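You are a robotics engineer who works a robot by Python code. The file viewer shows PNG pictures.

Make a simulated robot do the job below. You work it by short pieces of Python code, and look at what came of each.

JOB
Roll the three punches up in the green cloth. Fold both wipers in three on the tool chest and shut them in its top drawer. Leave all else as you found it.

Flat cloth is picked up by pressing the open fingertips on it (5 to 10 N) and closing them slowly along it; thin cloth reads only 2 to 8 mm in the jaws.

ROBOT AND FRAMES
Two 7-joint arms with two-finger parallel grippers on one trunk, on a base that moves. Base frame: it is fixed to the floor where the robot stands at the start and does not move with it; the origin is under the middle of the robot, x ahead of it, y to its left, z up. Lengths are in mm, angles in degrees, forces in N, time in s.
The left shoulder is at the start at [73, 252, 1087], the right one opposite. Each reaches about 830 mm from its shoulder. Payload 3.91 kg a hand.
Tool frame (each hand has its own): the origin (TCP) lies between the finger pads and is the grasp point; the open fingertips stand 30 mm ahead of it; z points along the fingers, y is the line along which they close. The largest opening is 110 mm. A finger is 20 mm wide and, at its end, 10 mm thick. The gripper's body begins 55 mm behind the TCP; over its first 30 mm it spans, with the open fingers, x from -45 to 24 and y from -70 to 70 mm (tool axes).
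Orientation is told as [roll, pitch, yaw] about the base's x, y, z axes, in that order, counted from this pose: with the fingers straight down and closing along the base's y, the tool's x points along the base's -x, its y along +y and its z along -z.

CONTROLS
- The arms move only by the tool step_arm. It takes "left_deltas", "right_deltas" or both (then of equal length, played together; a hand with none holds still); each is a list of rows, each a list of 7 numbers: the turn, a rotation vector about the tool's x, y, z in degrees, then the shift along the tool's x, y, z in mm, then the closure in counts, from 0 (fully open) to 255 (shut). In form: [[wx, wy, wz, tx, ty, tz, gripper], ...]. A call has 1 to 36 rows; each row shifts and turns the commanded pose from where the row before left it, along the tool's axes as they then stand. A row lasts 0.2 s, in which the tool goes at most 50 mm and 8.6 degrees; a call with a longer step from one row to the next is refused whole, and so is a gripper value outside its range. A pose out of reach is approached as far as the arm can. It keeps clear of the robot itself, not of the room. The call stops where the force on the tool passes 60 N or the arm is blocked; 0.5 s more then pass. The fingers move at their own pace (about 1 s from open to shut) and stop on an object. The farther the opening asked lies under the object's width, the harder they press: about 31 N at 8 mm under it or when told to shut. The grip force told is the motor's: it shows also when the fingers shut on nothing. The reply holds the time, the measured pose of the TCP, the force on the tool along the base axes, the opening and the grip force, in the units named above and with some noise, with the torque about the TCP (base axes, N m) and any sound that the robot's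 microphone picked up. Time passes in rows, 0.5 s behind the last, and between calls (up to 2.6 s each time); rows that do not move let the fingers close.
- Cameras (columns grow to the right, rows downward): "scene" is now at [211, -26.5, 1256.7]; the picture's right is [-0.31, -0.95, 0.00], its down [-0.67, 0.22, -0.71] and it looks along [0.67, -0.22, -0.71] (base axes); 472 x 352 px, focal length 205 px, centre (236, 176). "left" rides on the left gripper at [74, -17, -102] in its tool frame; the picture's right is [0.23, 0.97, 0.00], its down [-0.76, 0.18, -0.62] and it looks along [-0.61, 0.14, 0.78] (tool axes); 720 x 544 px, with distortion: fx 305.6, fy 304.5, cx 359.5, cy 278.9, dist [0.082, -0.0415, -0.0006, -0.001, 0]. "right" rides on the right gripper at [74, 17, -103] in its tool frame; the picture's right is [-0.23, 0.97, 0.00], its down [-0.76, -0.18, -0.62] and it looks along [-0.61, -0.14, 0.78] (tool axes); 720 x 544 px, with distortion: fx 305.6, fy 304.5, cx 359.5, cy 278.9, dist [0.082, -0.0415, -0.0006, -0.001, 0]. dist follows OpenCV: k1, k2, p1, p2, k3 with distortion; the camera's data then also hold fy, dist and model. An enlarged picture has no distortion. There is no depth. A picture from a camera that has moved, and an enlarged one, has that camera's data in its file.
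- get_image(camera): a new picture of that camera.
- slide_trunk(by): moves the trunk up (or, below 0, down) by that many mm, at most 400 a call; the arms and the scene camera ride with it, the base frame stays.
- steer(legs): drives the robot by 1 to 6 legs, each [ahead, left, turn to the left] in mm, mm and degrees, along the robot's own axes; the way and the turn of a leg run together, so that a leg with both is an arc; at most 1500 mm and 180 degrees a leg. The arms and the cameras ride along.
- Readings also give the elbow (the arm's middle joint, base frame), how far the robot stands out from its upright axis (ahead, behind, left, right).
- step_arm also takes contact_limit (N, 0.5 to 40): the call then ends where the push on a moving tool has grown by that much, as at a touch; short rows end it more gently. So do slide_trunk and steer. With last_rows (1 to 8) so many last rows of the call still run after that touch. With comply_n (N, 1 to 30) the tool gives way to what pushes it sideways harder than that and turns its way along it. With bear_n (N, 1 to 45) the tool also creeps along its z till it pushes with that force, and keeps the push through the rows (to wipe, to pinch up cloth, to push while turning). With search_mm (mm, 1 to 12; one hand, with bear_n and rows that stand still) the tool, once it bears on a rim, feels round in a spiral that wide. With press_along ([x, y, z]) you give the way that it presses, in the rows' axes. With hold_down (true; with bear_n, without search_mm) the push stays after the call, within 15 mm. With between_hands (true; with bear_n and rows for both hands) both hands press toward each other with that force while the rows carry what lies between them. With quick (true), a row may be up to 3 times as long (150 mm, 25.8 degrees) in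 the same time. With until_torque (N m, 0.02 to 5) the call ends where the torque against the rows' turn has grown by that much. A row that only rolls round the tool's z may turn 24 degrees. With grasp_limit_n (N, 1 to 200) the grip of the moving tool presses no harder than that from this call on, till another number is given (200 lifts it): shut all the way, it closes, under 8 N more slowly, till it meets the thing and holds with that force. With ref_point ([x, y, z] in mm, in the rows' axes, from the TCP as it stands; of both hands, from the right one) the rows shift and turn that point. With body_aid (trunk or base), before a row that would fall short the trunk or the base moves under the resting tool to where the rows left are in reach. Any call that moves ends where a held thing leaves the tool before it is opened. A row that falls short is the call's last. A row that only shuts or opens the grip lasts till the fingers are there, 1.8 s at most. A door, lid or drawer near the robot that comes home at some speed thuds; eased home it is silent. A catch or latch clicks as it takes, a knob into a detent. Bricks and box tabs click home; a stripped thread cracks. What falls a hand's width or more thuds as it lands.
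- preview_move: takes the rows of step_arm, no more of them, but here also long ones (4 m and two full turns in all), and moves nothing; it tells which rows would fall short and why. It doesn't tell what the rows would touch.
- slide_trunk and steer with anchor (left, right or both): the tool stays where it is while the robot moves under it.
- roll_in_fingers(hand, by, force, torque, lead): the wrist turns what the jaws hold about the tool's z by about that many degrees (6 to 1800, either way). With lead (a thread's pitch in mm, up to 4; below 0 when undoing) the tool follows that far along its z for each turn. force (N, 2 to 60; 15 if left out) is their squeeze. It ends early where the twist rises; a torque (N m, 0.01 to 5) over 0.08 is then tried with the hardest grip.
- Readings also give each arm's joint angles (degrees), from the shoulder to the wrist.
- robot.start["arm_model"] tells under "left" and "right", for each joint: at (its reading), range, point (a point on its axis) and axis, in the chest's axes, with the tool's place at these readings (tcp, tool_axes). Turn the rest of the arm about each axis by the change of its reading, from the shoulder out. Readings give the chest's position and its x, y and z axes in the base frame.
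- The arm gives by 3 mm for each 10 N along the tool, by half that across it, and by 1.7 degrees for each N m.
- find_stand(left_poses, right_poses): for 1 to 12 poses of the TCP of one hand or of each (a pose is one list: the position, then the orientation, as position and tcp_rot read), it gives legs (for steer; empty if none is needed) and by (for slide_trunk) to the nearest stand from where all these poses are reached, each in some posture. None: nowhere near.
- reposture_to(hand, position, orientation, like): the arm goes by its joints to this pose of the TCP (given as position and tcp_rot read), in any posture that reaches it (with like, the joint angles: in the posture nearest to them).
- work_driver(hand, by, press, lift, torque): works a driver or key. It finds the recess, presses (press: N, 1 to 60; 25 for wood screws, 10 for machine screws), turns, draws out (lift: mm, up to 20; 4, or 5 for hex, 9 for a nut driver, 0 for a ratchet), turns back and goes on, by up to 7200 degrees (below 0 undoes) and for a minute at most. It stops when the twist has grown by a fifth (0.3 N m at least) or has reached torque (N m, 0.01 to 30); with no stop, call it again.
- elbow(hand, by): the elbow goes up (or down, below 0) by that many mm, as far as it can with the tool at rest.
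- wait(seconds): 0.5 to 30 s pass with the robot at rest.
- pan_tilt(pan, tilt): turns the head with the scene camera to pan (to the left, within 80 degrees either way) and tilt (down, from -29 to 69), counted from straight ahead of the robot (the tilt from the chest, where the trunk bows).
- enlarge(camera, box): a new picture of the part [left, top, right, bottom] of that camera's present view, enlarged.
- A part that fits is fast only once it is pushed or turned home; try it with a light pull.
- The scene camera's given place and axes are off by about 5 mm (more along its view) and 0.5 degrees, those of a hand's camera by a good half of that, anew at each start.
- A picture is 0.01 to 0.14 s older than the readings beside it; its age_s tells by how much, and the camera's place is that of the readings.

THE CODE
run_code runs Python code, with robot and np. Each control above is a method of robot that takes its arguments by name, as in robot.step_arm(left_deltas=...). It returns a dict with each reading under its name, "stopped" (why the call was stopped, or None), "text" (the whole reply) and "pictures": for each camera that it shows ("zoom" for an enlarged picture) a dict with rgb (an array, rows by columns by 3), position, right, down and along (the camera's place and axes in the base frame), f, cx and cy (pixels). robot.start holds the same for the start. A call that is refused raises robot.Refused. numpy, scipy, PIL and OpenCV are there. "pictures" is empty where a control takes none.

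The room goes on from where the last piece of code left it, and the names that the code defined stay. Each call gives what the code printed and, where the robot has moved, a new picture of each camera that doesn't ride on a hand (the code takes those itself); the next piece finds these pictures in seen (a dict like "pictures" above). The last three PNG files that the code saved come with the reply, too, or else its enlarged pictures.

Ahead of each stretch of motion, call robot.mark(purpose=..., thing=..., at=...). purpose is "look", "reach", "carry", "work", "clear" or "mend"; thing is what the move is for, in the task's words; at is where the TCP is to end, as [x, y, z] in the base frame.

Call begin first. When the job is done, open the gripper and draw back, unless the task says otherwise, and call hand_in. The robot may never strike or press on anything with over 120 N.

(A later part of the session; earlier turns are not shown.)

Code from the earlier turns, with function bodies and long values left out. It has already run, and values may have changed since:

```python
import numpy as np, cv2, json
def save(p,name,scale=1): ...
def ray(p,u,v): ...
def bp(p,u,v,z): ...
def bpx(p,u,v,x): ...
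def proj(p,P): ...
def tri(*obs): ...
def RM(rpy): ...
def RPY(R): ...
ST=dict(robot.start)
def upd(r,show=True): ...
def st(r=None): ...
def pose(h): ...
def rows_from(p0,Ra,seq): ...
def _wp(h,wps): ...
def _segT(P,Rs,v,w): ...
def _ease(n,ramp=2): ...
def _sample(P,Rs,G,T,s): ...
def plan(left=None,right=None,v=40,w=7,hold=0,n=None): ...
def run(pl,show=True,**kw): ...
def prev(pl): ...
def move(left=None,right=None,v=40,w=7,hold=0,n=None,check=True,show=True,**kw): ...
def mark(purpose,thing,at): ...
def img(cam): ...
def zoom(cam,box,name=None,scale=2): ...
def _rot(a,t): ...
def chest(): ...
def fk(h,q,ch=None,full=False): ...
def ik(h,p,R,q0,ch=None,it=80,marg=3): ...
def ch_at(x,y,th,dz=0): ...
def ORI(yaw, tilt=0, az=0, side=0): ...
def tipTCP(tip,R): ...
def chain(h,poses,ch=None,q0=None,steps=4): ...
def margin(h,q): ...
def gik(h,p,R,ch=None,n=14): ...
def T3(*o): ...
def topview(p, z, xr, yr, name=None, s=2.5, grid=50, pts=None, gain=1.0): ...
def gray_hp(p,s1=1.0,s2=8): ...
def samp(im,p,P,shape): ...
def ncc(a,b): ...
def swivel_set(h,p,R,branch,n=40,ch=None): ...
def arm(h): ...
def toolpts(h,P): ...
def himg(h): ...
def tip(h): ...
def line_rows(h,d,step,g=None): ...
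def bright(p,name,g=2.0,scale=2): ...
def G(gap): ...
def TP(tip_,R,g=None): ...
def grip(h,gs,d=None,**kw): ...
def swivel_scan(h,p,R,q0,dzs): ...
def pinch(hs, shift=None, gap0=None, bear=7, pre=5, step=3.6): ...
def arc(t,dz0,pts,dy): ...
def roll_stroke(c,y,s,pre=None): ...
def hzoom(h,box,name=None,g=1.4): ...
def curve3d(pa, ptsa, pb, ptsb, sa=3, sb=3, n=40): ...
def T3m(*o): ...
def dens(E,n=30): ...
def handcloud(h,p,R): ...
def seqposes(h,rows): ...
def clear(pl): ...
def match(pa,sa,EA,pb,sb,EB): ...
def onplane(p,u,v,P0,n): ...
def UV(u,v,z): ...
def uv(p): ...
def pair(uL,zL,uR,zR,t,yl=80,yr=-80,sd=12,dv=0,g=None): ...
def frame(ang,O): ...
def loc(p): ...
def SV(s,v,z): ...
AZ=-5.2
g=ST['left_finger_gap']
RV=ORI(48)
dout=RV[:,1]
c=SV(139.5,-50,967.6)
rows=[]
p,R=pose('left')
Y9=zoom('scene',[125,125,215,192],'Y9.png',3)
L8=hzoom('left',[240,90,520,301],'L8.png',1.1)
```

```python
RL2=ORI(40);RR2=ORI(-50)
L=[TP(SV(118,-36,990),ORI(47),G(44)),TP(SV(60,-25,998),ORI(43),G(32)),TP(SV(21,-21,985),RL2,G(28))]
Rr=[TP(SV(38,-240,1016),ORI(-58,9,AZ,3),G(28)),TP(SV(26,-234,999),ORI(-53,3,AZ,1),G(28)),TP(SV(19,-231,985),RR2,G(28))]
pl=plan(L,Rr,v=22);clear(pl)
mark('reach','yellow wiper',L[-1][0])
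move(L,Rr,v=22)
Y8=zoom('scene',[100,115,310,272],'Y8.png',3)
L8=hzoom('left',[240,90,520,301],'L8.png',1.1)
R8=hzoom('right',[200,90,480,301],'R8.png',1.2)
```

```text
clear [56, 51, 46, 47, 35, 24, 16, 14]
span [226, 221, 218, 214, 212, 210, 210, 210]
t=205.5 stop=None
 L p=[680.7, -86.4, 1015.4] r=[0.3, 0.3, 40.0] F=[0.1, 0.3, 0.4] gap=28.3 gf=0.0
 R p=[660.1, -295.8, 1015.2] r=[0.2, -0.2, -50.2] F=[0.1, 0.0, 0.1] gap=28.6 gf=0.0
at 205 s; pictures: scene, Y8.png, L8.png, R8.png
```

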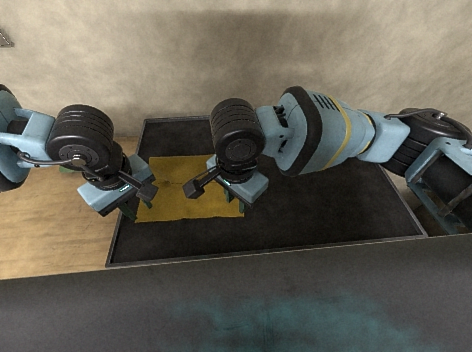

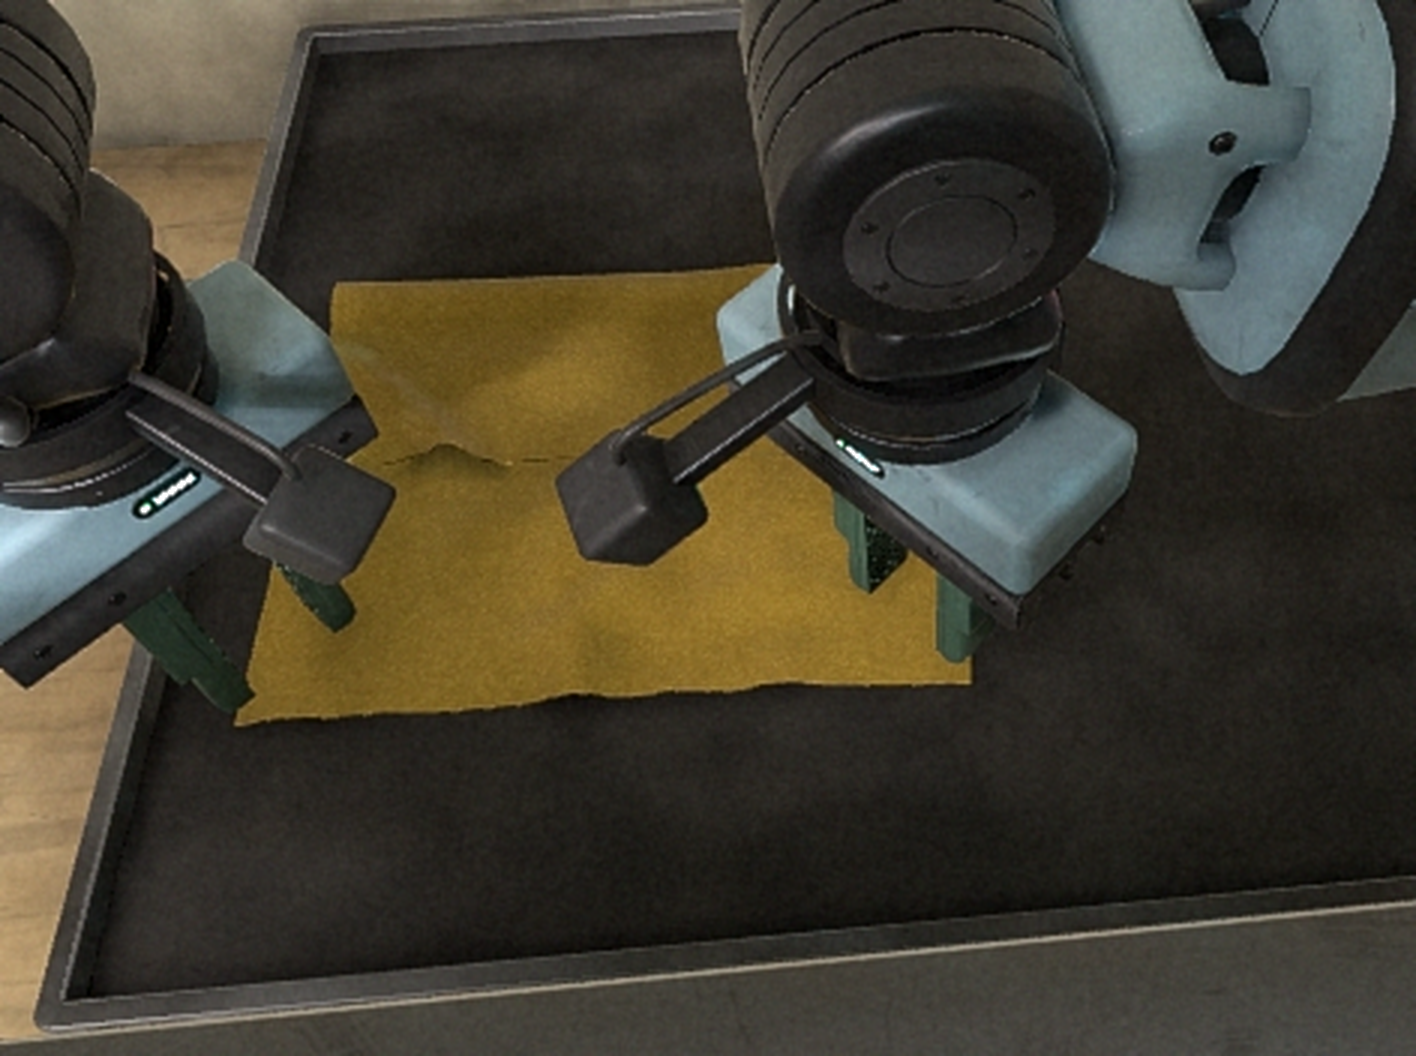

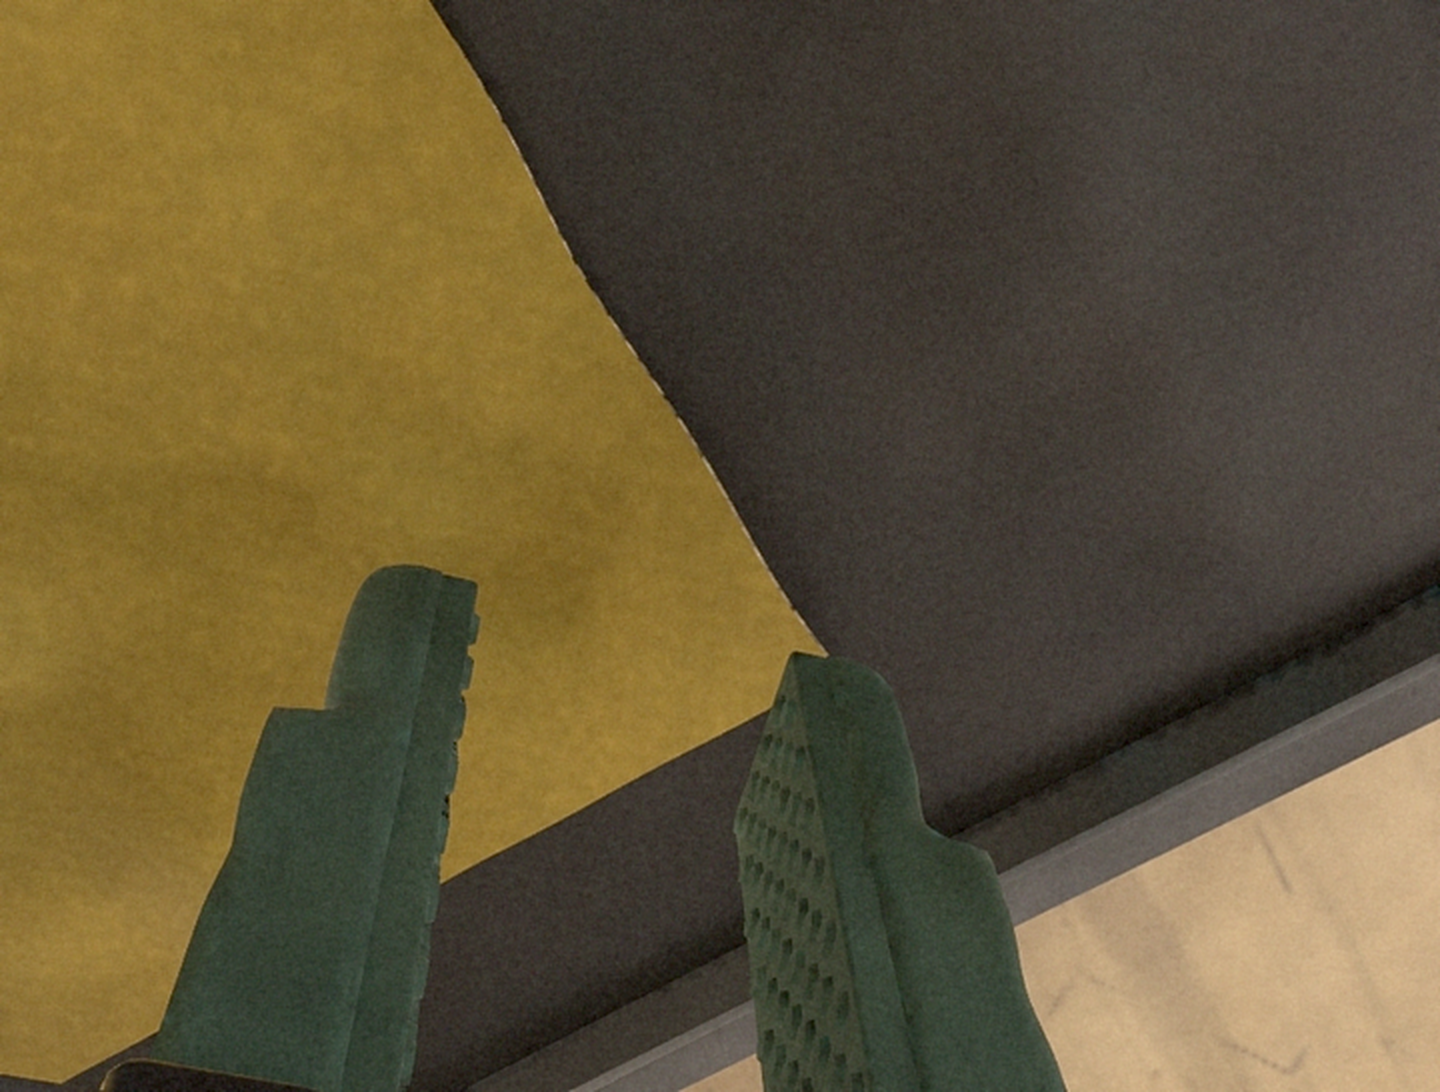

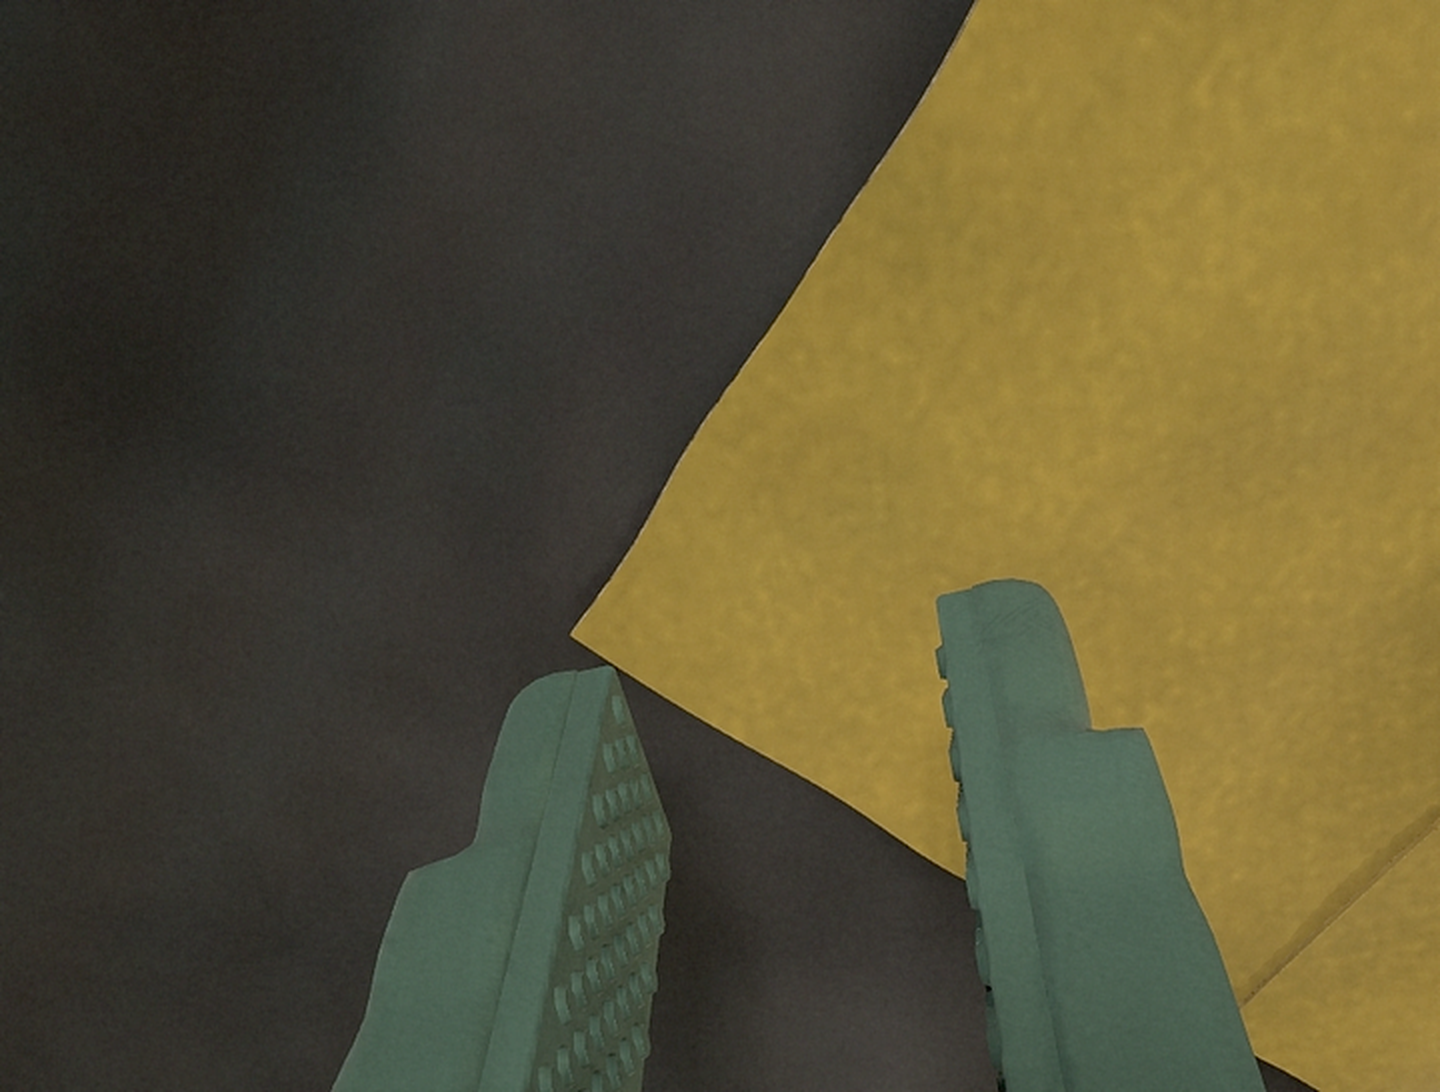

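```python
cL=bp(L8,838/2,672/2,966);cR=bp(R8,570/2,634/2,963)
print(loc(cL),loc(cR),loc(tip('left')),loc(tip('right')))
print('inner edge at right',loc(bp(R8,1245/2,1003/2,965)),loc(bp(R8,1440/2,820/2,965)))
dL=-RL2[:,1];dR=RR2[:,1];print(dL,dR)
```

```text
[  4.3  -3.2 966. ] [   1.6 -245.6  963. ] [ 21.2 -20.5 985.4] [  20.  -230.9  985.2]
inner edge at right [  95.7 -245.3  965. ] [  96.2 -213.1  965. ]
[ 0.6 -0.8 -0. ] [0.8 0.6 0. ]
at 205 s; pictures: none, as the robot has not moved
```

```python
tL=cL+23.5*dL;tL[2]=969;tR=cR+23.5*dR;tR[2]=967
mark('reach','yellow wiper',tL+[0,0,27])
move([TP(tL,RL2,G(28))],[TP(tR,RR2,G(28))],v=12)
pinch(['left','right'],shift={'left':12*dL,'right':12*dR},pre=4)
print(loc(tip('left')),loc(tip('right')))
Y8=zoom('scene',[100,115,310,272],'Y8.png',3)
L8=hzoom('left',[240,90,520,301],'L8.png',1.1)
R8=hzoom('right',[200,90,480,301],'R8.png',1.2)
```

```text
t=206.6 stop=None
 L p=[679.9, -85.5, 999.5] r=[-0.1, 0.0, 40.0] F=[-0.2, 0.1, 0.2] gap=28.3 gf=0.0
 R p=[658.4, -293.8, 996.9] r=[-0.5, -0.2, -49.7] F=[0.0, 0.1, 0.1] gap=28.6 gf=0.0
t=209.6 stop=None
 L p=[686.7, -95.0, 994.5] r=[-0.3, -0.2, 39.8] F=[-0.9, 1.2, 5.4] gap=0.0 gf=1.0
 R p=[666.7, -285.9, 990.5] r=[-0.3, 0.0, -49.8] F=[-1.3, -1.3, 7.4] gap=2.3 gf=19.8
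[ 28.3 -28.6 964.5] [  25.4 -220.6  960.5]
at 210 s; pictures: scene, Y8.png, L8.png, R8.png
```

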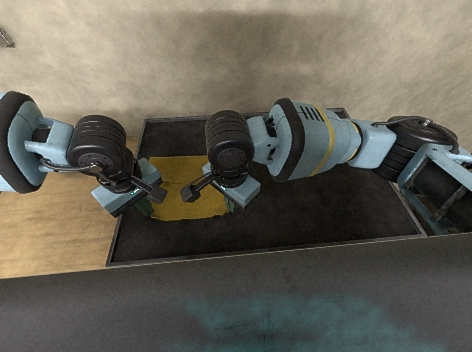

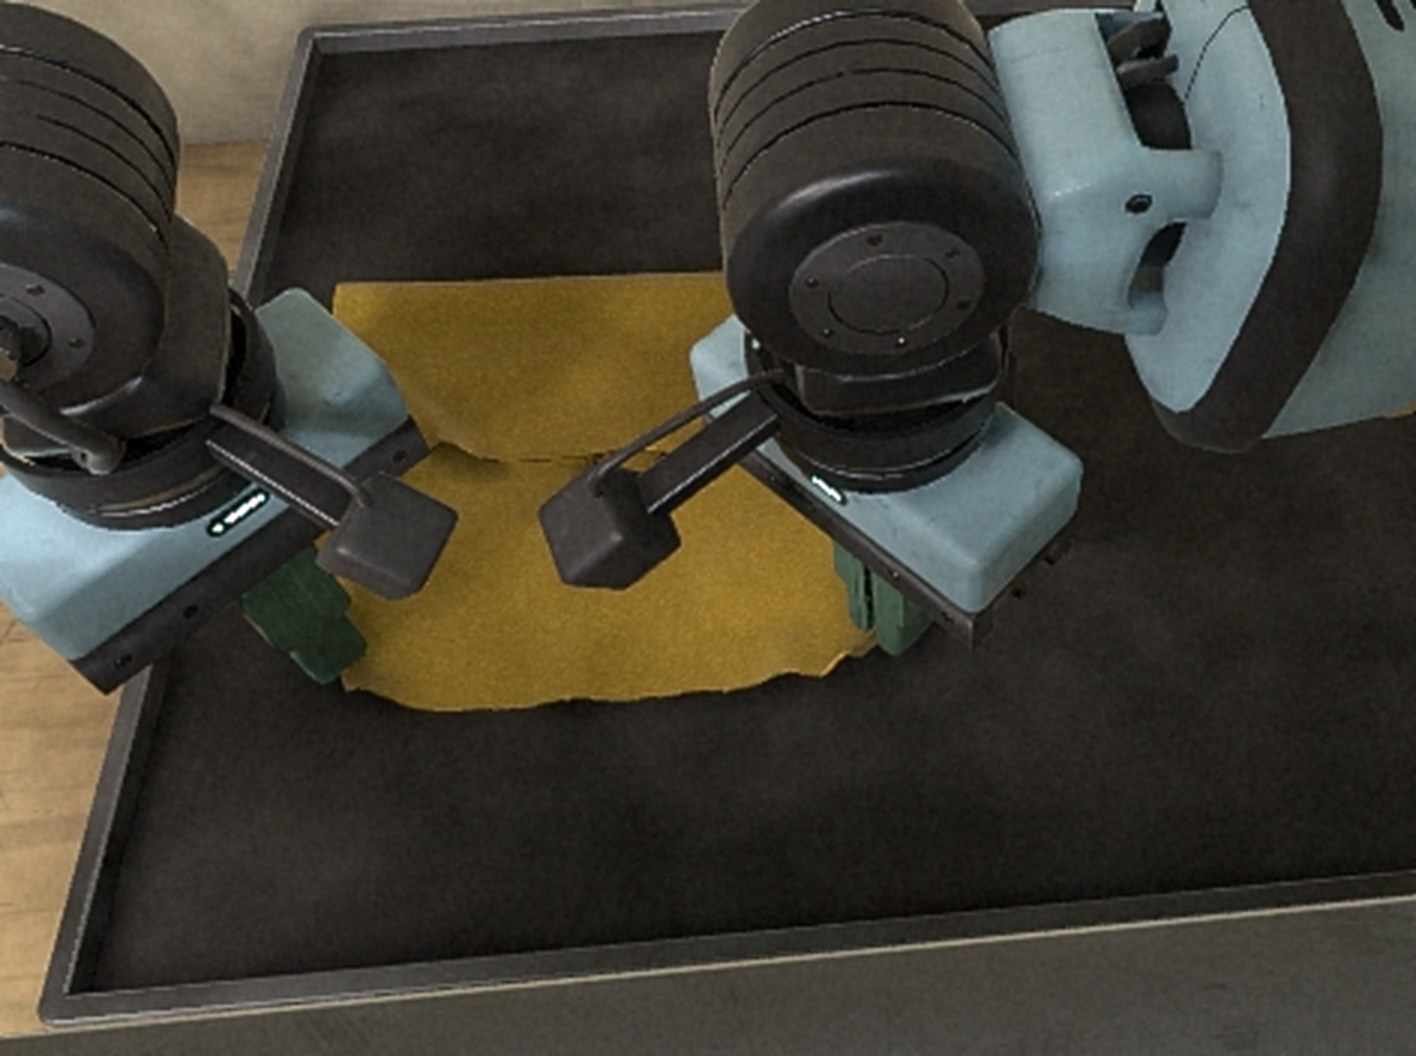

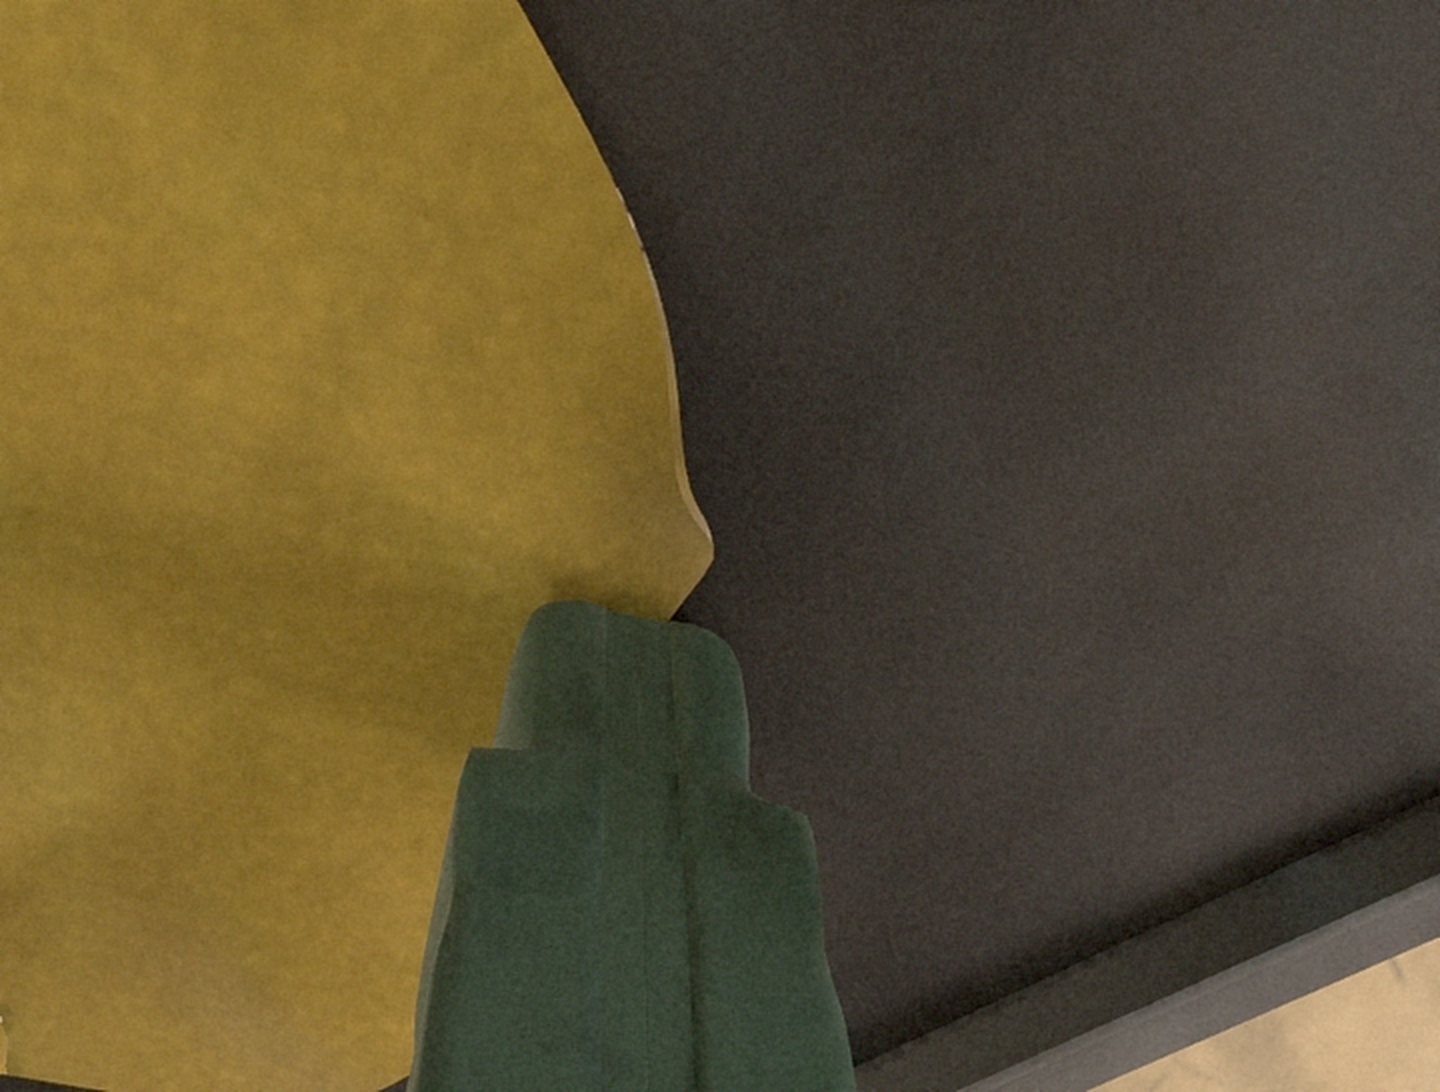

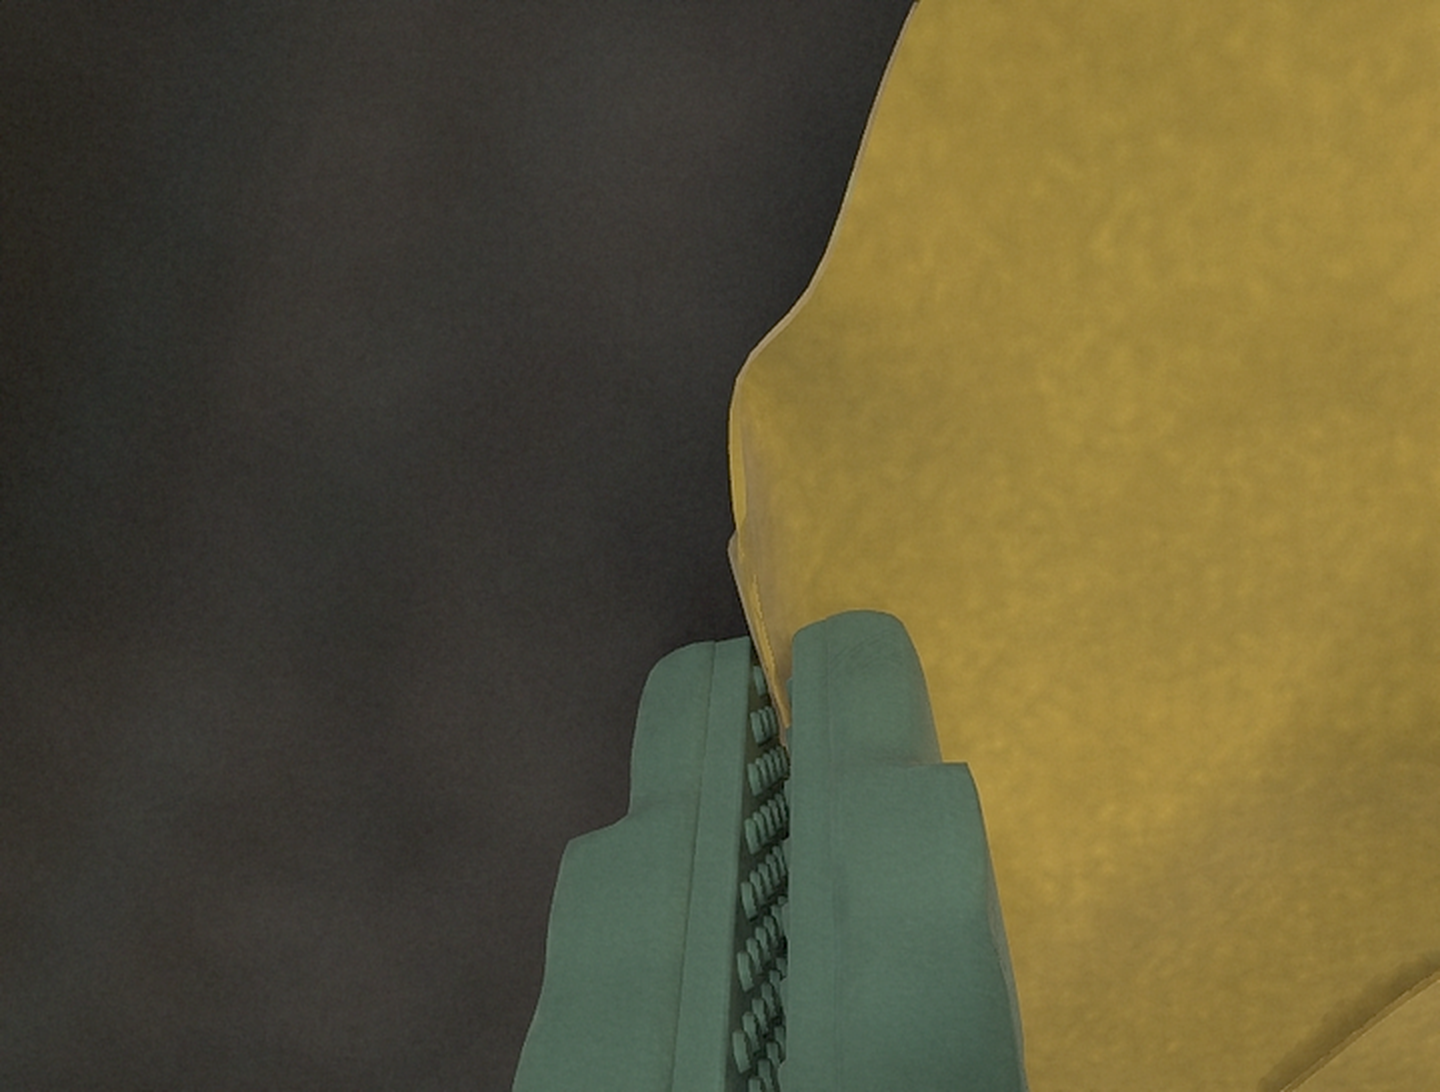

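```python
t0=tip('left')
mark('mend','yellow wiper',t0+[0,0,48])
move([TP(t0+[0,0,9],RL2,255),TP(t0-6*dL+[0,0,22],RL2,G(32))],None,v=12)
Y9=zoom('scene',[115,180,185,232],'Y9.png',3)
L8=hzoom('left',[240,90,520,301],'L8.png',1.1)
print(ST['left_finger_gap'])
```

```text
t=211.4 stop=None
 L p=[684.3, -90.2, 1013.4] r=[0.0, 0.0, 39.8] F=[0.0, 0.2, 0.4] gap=30.9 gf=0.0
 R p=[667.1, -285.8, 990.5] r=[-0.3, 0.0, -49.8] F=[-1.3, -0.9, 7.0] gap=2.3 gf=20.0
30.9
at 211 s; pictures: scene, Y9.png, L8.png
```

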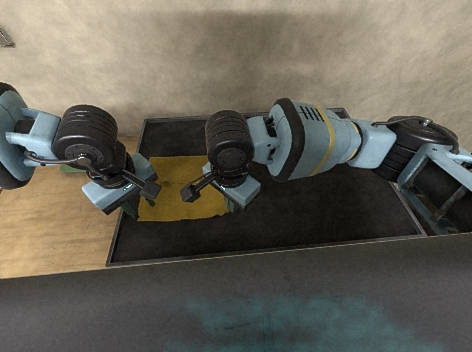

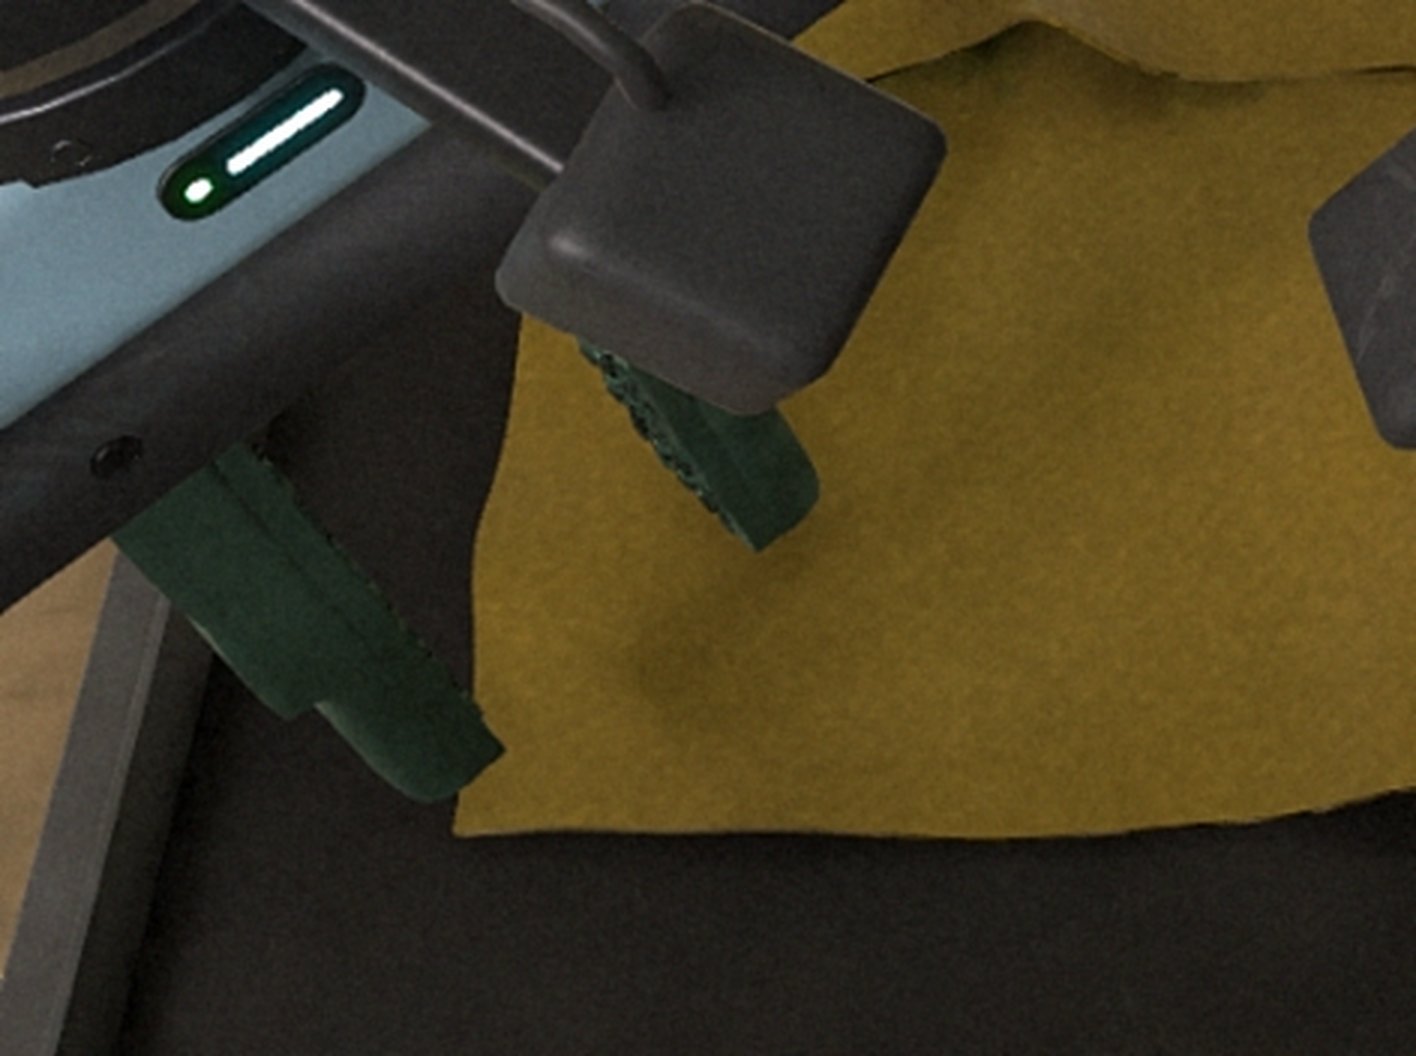

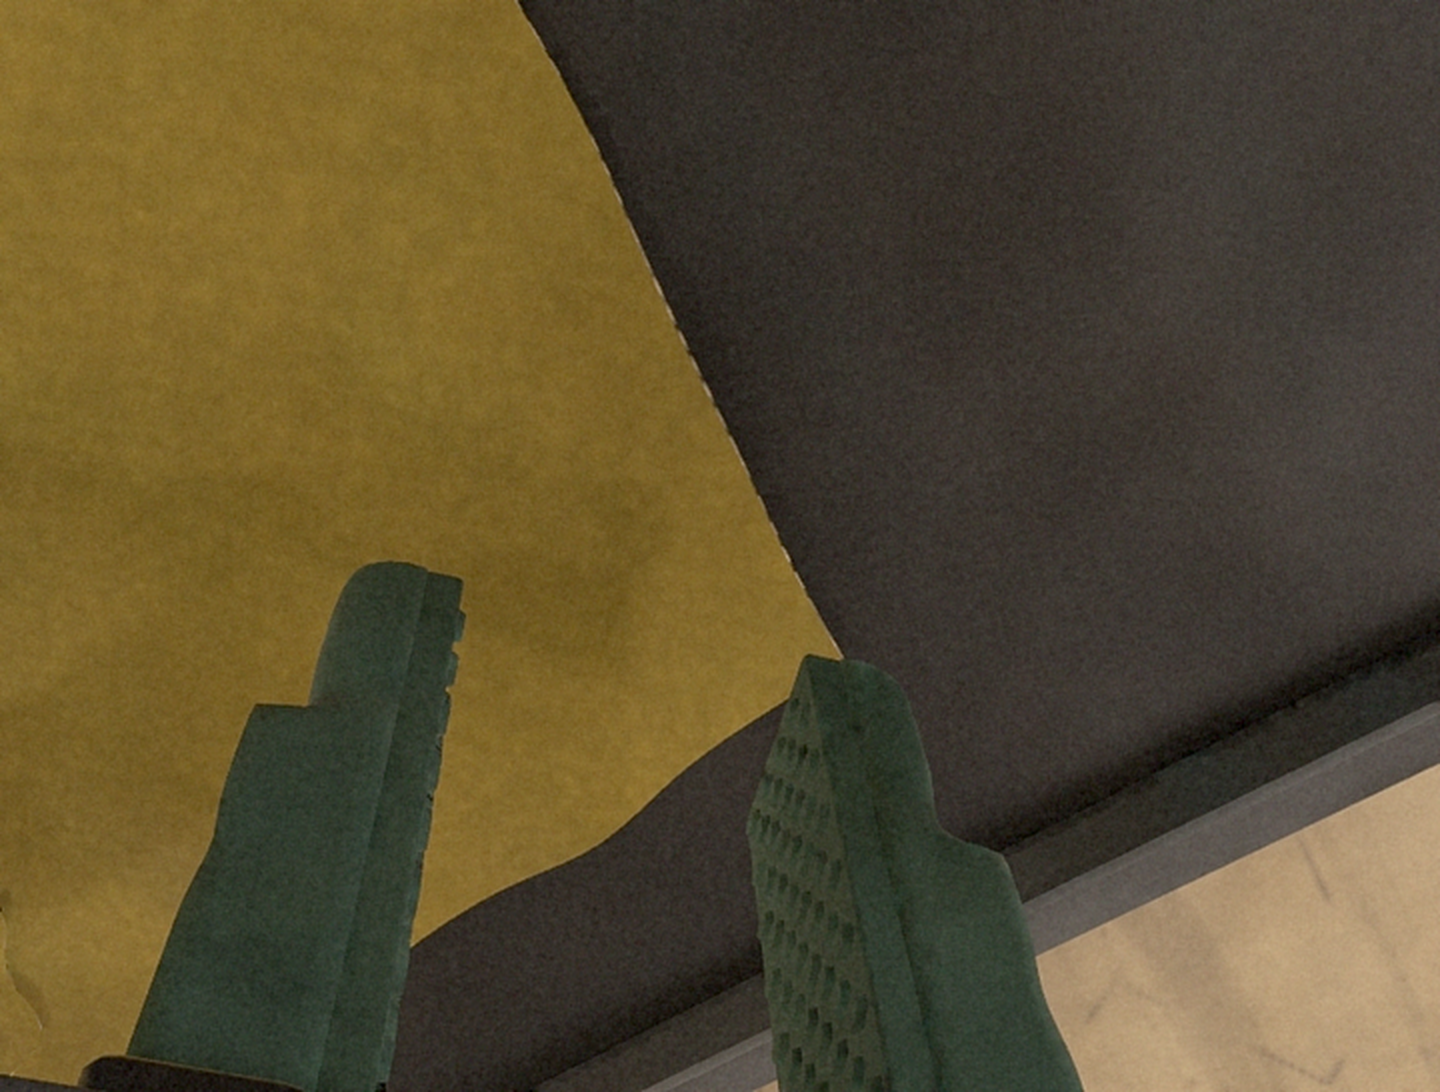

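```python
cL=bp(L8,848/2,668/2,965.5);print(loc(cL))
tL=cL+29*dL;tL[2]=966.5
mark('mend','yellow wiper',tL+[0,0,28])
move([TP(tL,RL2,G(32))],None,v=12)
pinch(['left'],shift={'left':9*dL},pre=4,bear=8,step=3.2)
print(loc(tip('left')),loc(tip('right')))
Y8=zoom('scene',[100,115,310,272],'Y8.png',3)
L8=hzoom('left',[240,90,520,301],'L8.png',1.1)
```

```text
[  7.2  -7.3 965.5]
t=212.4 stop=None
 L p=[686.1, -94.6, 996.7] r=[0.0, 0.1, 40.3] F=[0.0, 0.2, 0.6] gap=30.9 gf=0.1
 R p=[667.1, -285.8, 990.5] r=[-0.3, 0.0, -49.8] F=[-1.3, -0.8, 7.0] gap=2.3 gf=20.0
t=215.8 stop=None
 L p=[692.4, -101.0, 994.5] r=[0.0, -0.1, 40.4] F=[-1.2, 1.8, 10.1] gap=1.8 gf=16.0
 R p=[667.0, -285.8, 990.6] r=[-0.2, 0.0, -49.8] F=[-0.3, -0.8, 6.0] gap=2.3 gf=19.6
[ 34.4 -34.  964.5] [  25.7 -220.4  960.6]
at 216 s; pictures: scene, Y8.png, L8.png
```

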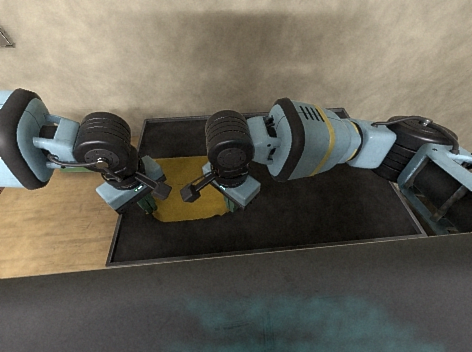

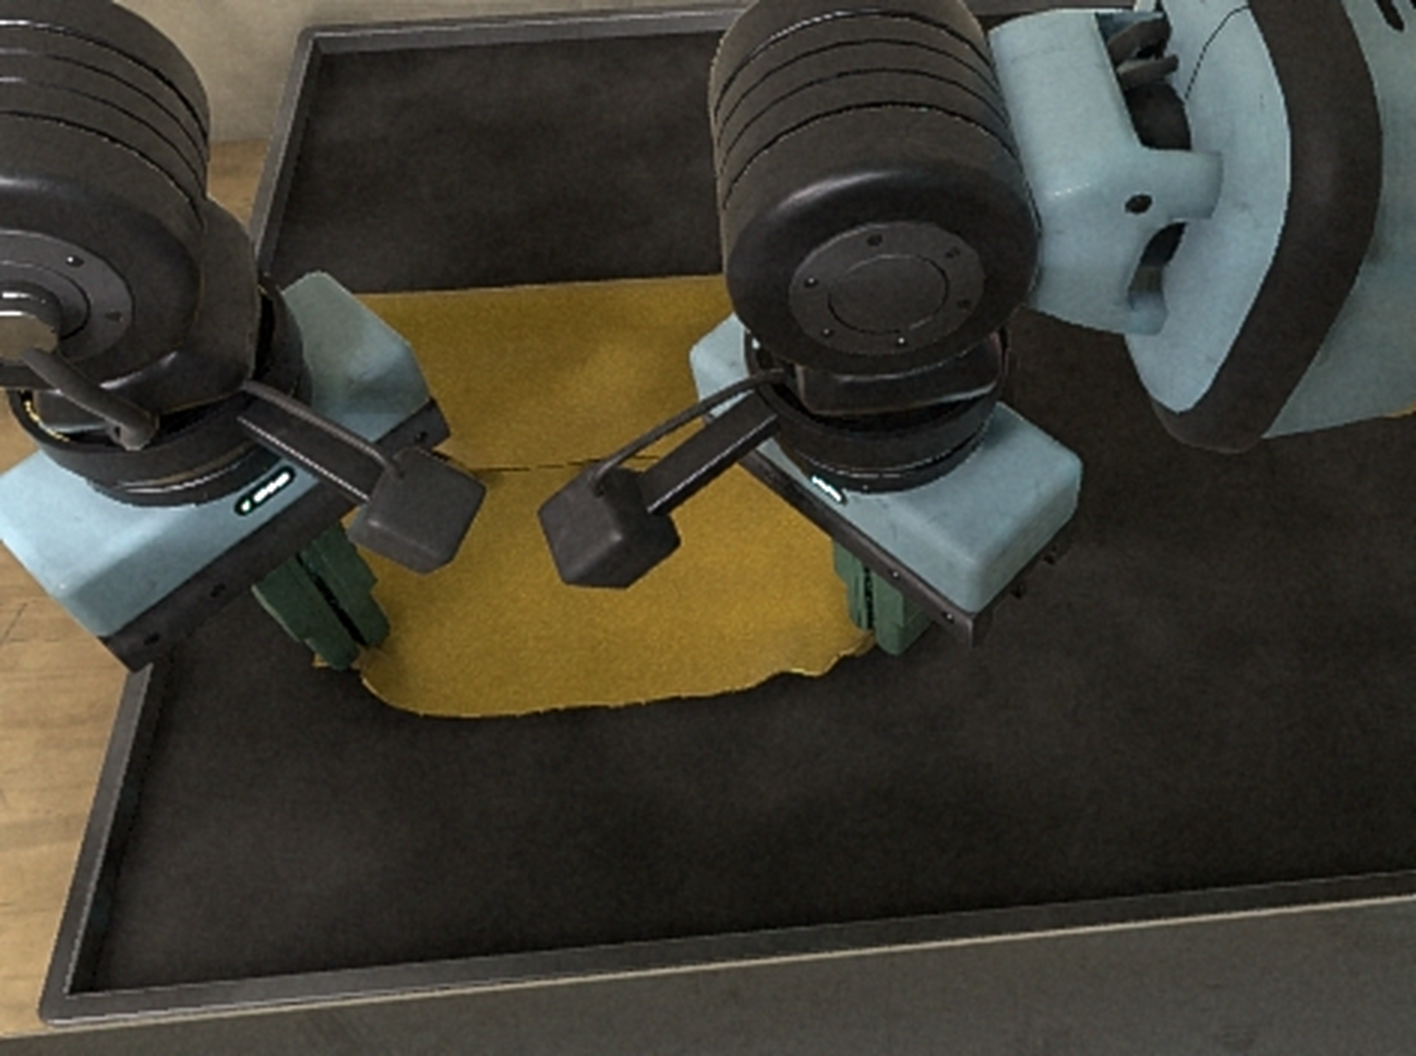

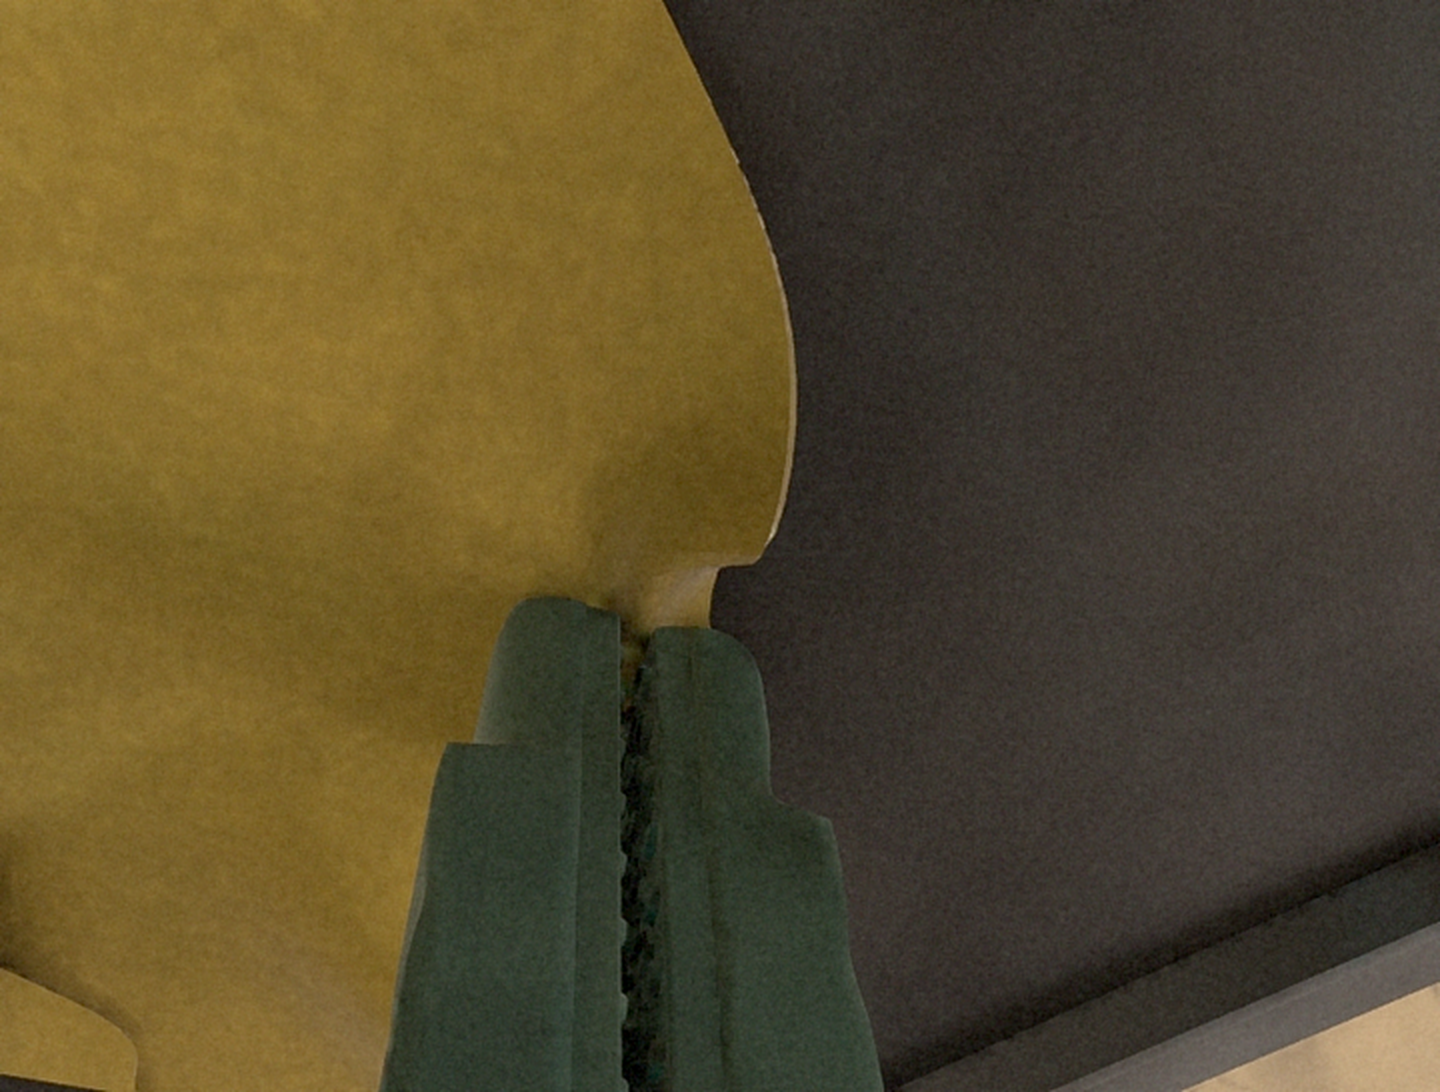

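```python
def arcs(sL0,vL0,zL,sR0,vR0,zR,sL1,sR1,hend=13):
    fr=[0.0,0.10,0.30,0.53,0.77,0.93,1.0];hh=[6,28,47,53,42,25,hend]
    yl=[40,46,62,82,98,108,112];yr=[-50,-55,-68,-80,-86,-88,-88];sd=[2,8,12,13,13,12,12]
    k=[0,0,0,0,0,0,0]
    L=[TP(SV(sL0+f*(sL1-sL0),vL0,zL+h),ORI(a,0,AZ,-s)) for f,h,a,s in zip(fr,hh,yl,sd)]
    R_=[TP(SV(sR0+f*(sR1-sR0),vR0,zR+h),ORI(a,0,AZ,s)) for f,h,a,s in zip(fr,hh,yr,sd)]
    return L,R_
L,Rr=arcs(34.4,-33,967.5,25.7,-220.4,962.5,157,162)
pl=plan(L,Rr,v=16);clear(pl);print(prev(pl))
```

```text
clear [6, 11, 19, 23, 27, 32, 34, 37, 40, 42, 43, 43, 44, 46, 47]
span [187, 188, 188, 188, 188, 188, 188, 188, 188, 188, 188, 187, 188, 187, 188]
every row is in reach
at 216 s; pictures: scene
```

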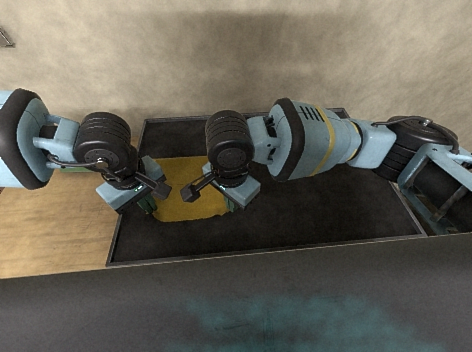

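```python
mark('work','yellow wiper',L[-1][0])
move(L,Rr,v=16)
print(loc(tip('left')),loc(tip('right')))
Y8=zoom('scene',[125,120,275,232],'Y8.png',3)
L8=hzoom('left',[160,60,620,407],'L8.png',1.1)
R8=hzoom('right',[120,60,580,407],'R8.png',1.2)
```

```text
t=217.3 stop=stopped in row 5 (left hand): the held thing left the tool; the commanded pose is now the measured one
 L p=[719.9, -97.7, 1034.2] r=[-5.0, 9.3, 54.5] F=[-0.2, 0.0, 0.2] gap=0.0 gf=4.5
 R p=[695.8, -293.9, 1030.9] r=[5.5, 8.6, -62.0] F=[0.1, 0.1, -0.2] gap=2.3 gf=19.7
[  61.3  -33.7 1004.7] [  55.2 -220.5 1001.4]
at 217 s; pictures: scene, Y8.png, L8.png, R8.png
```

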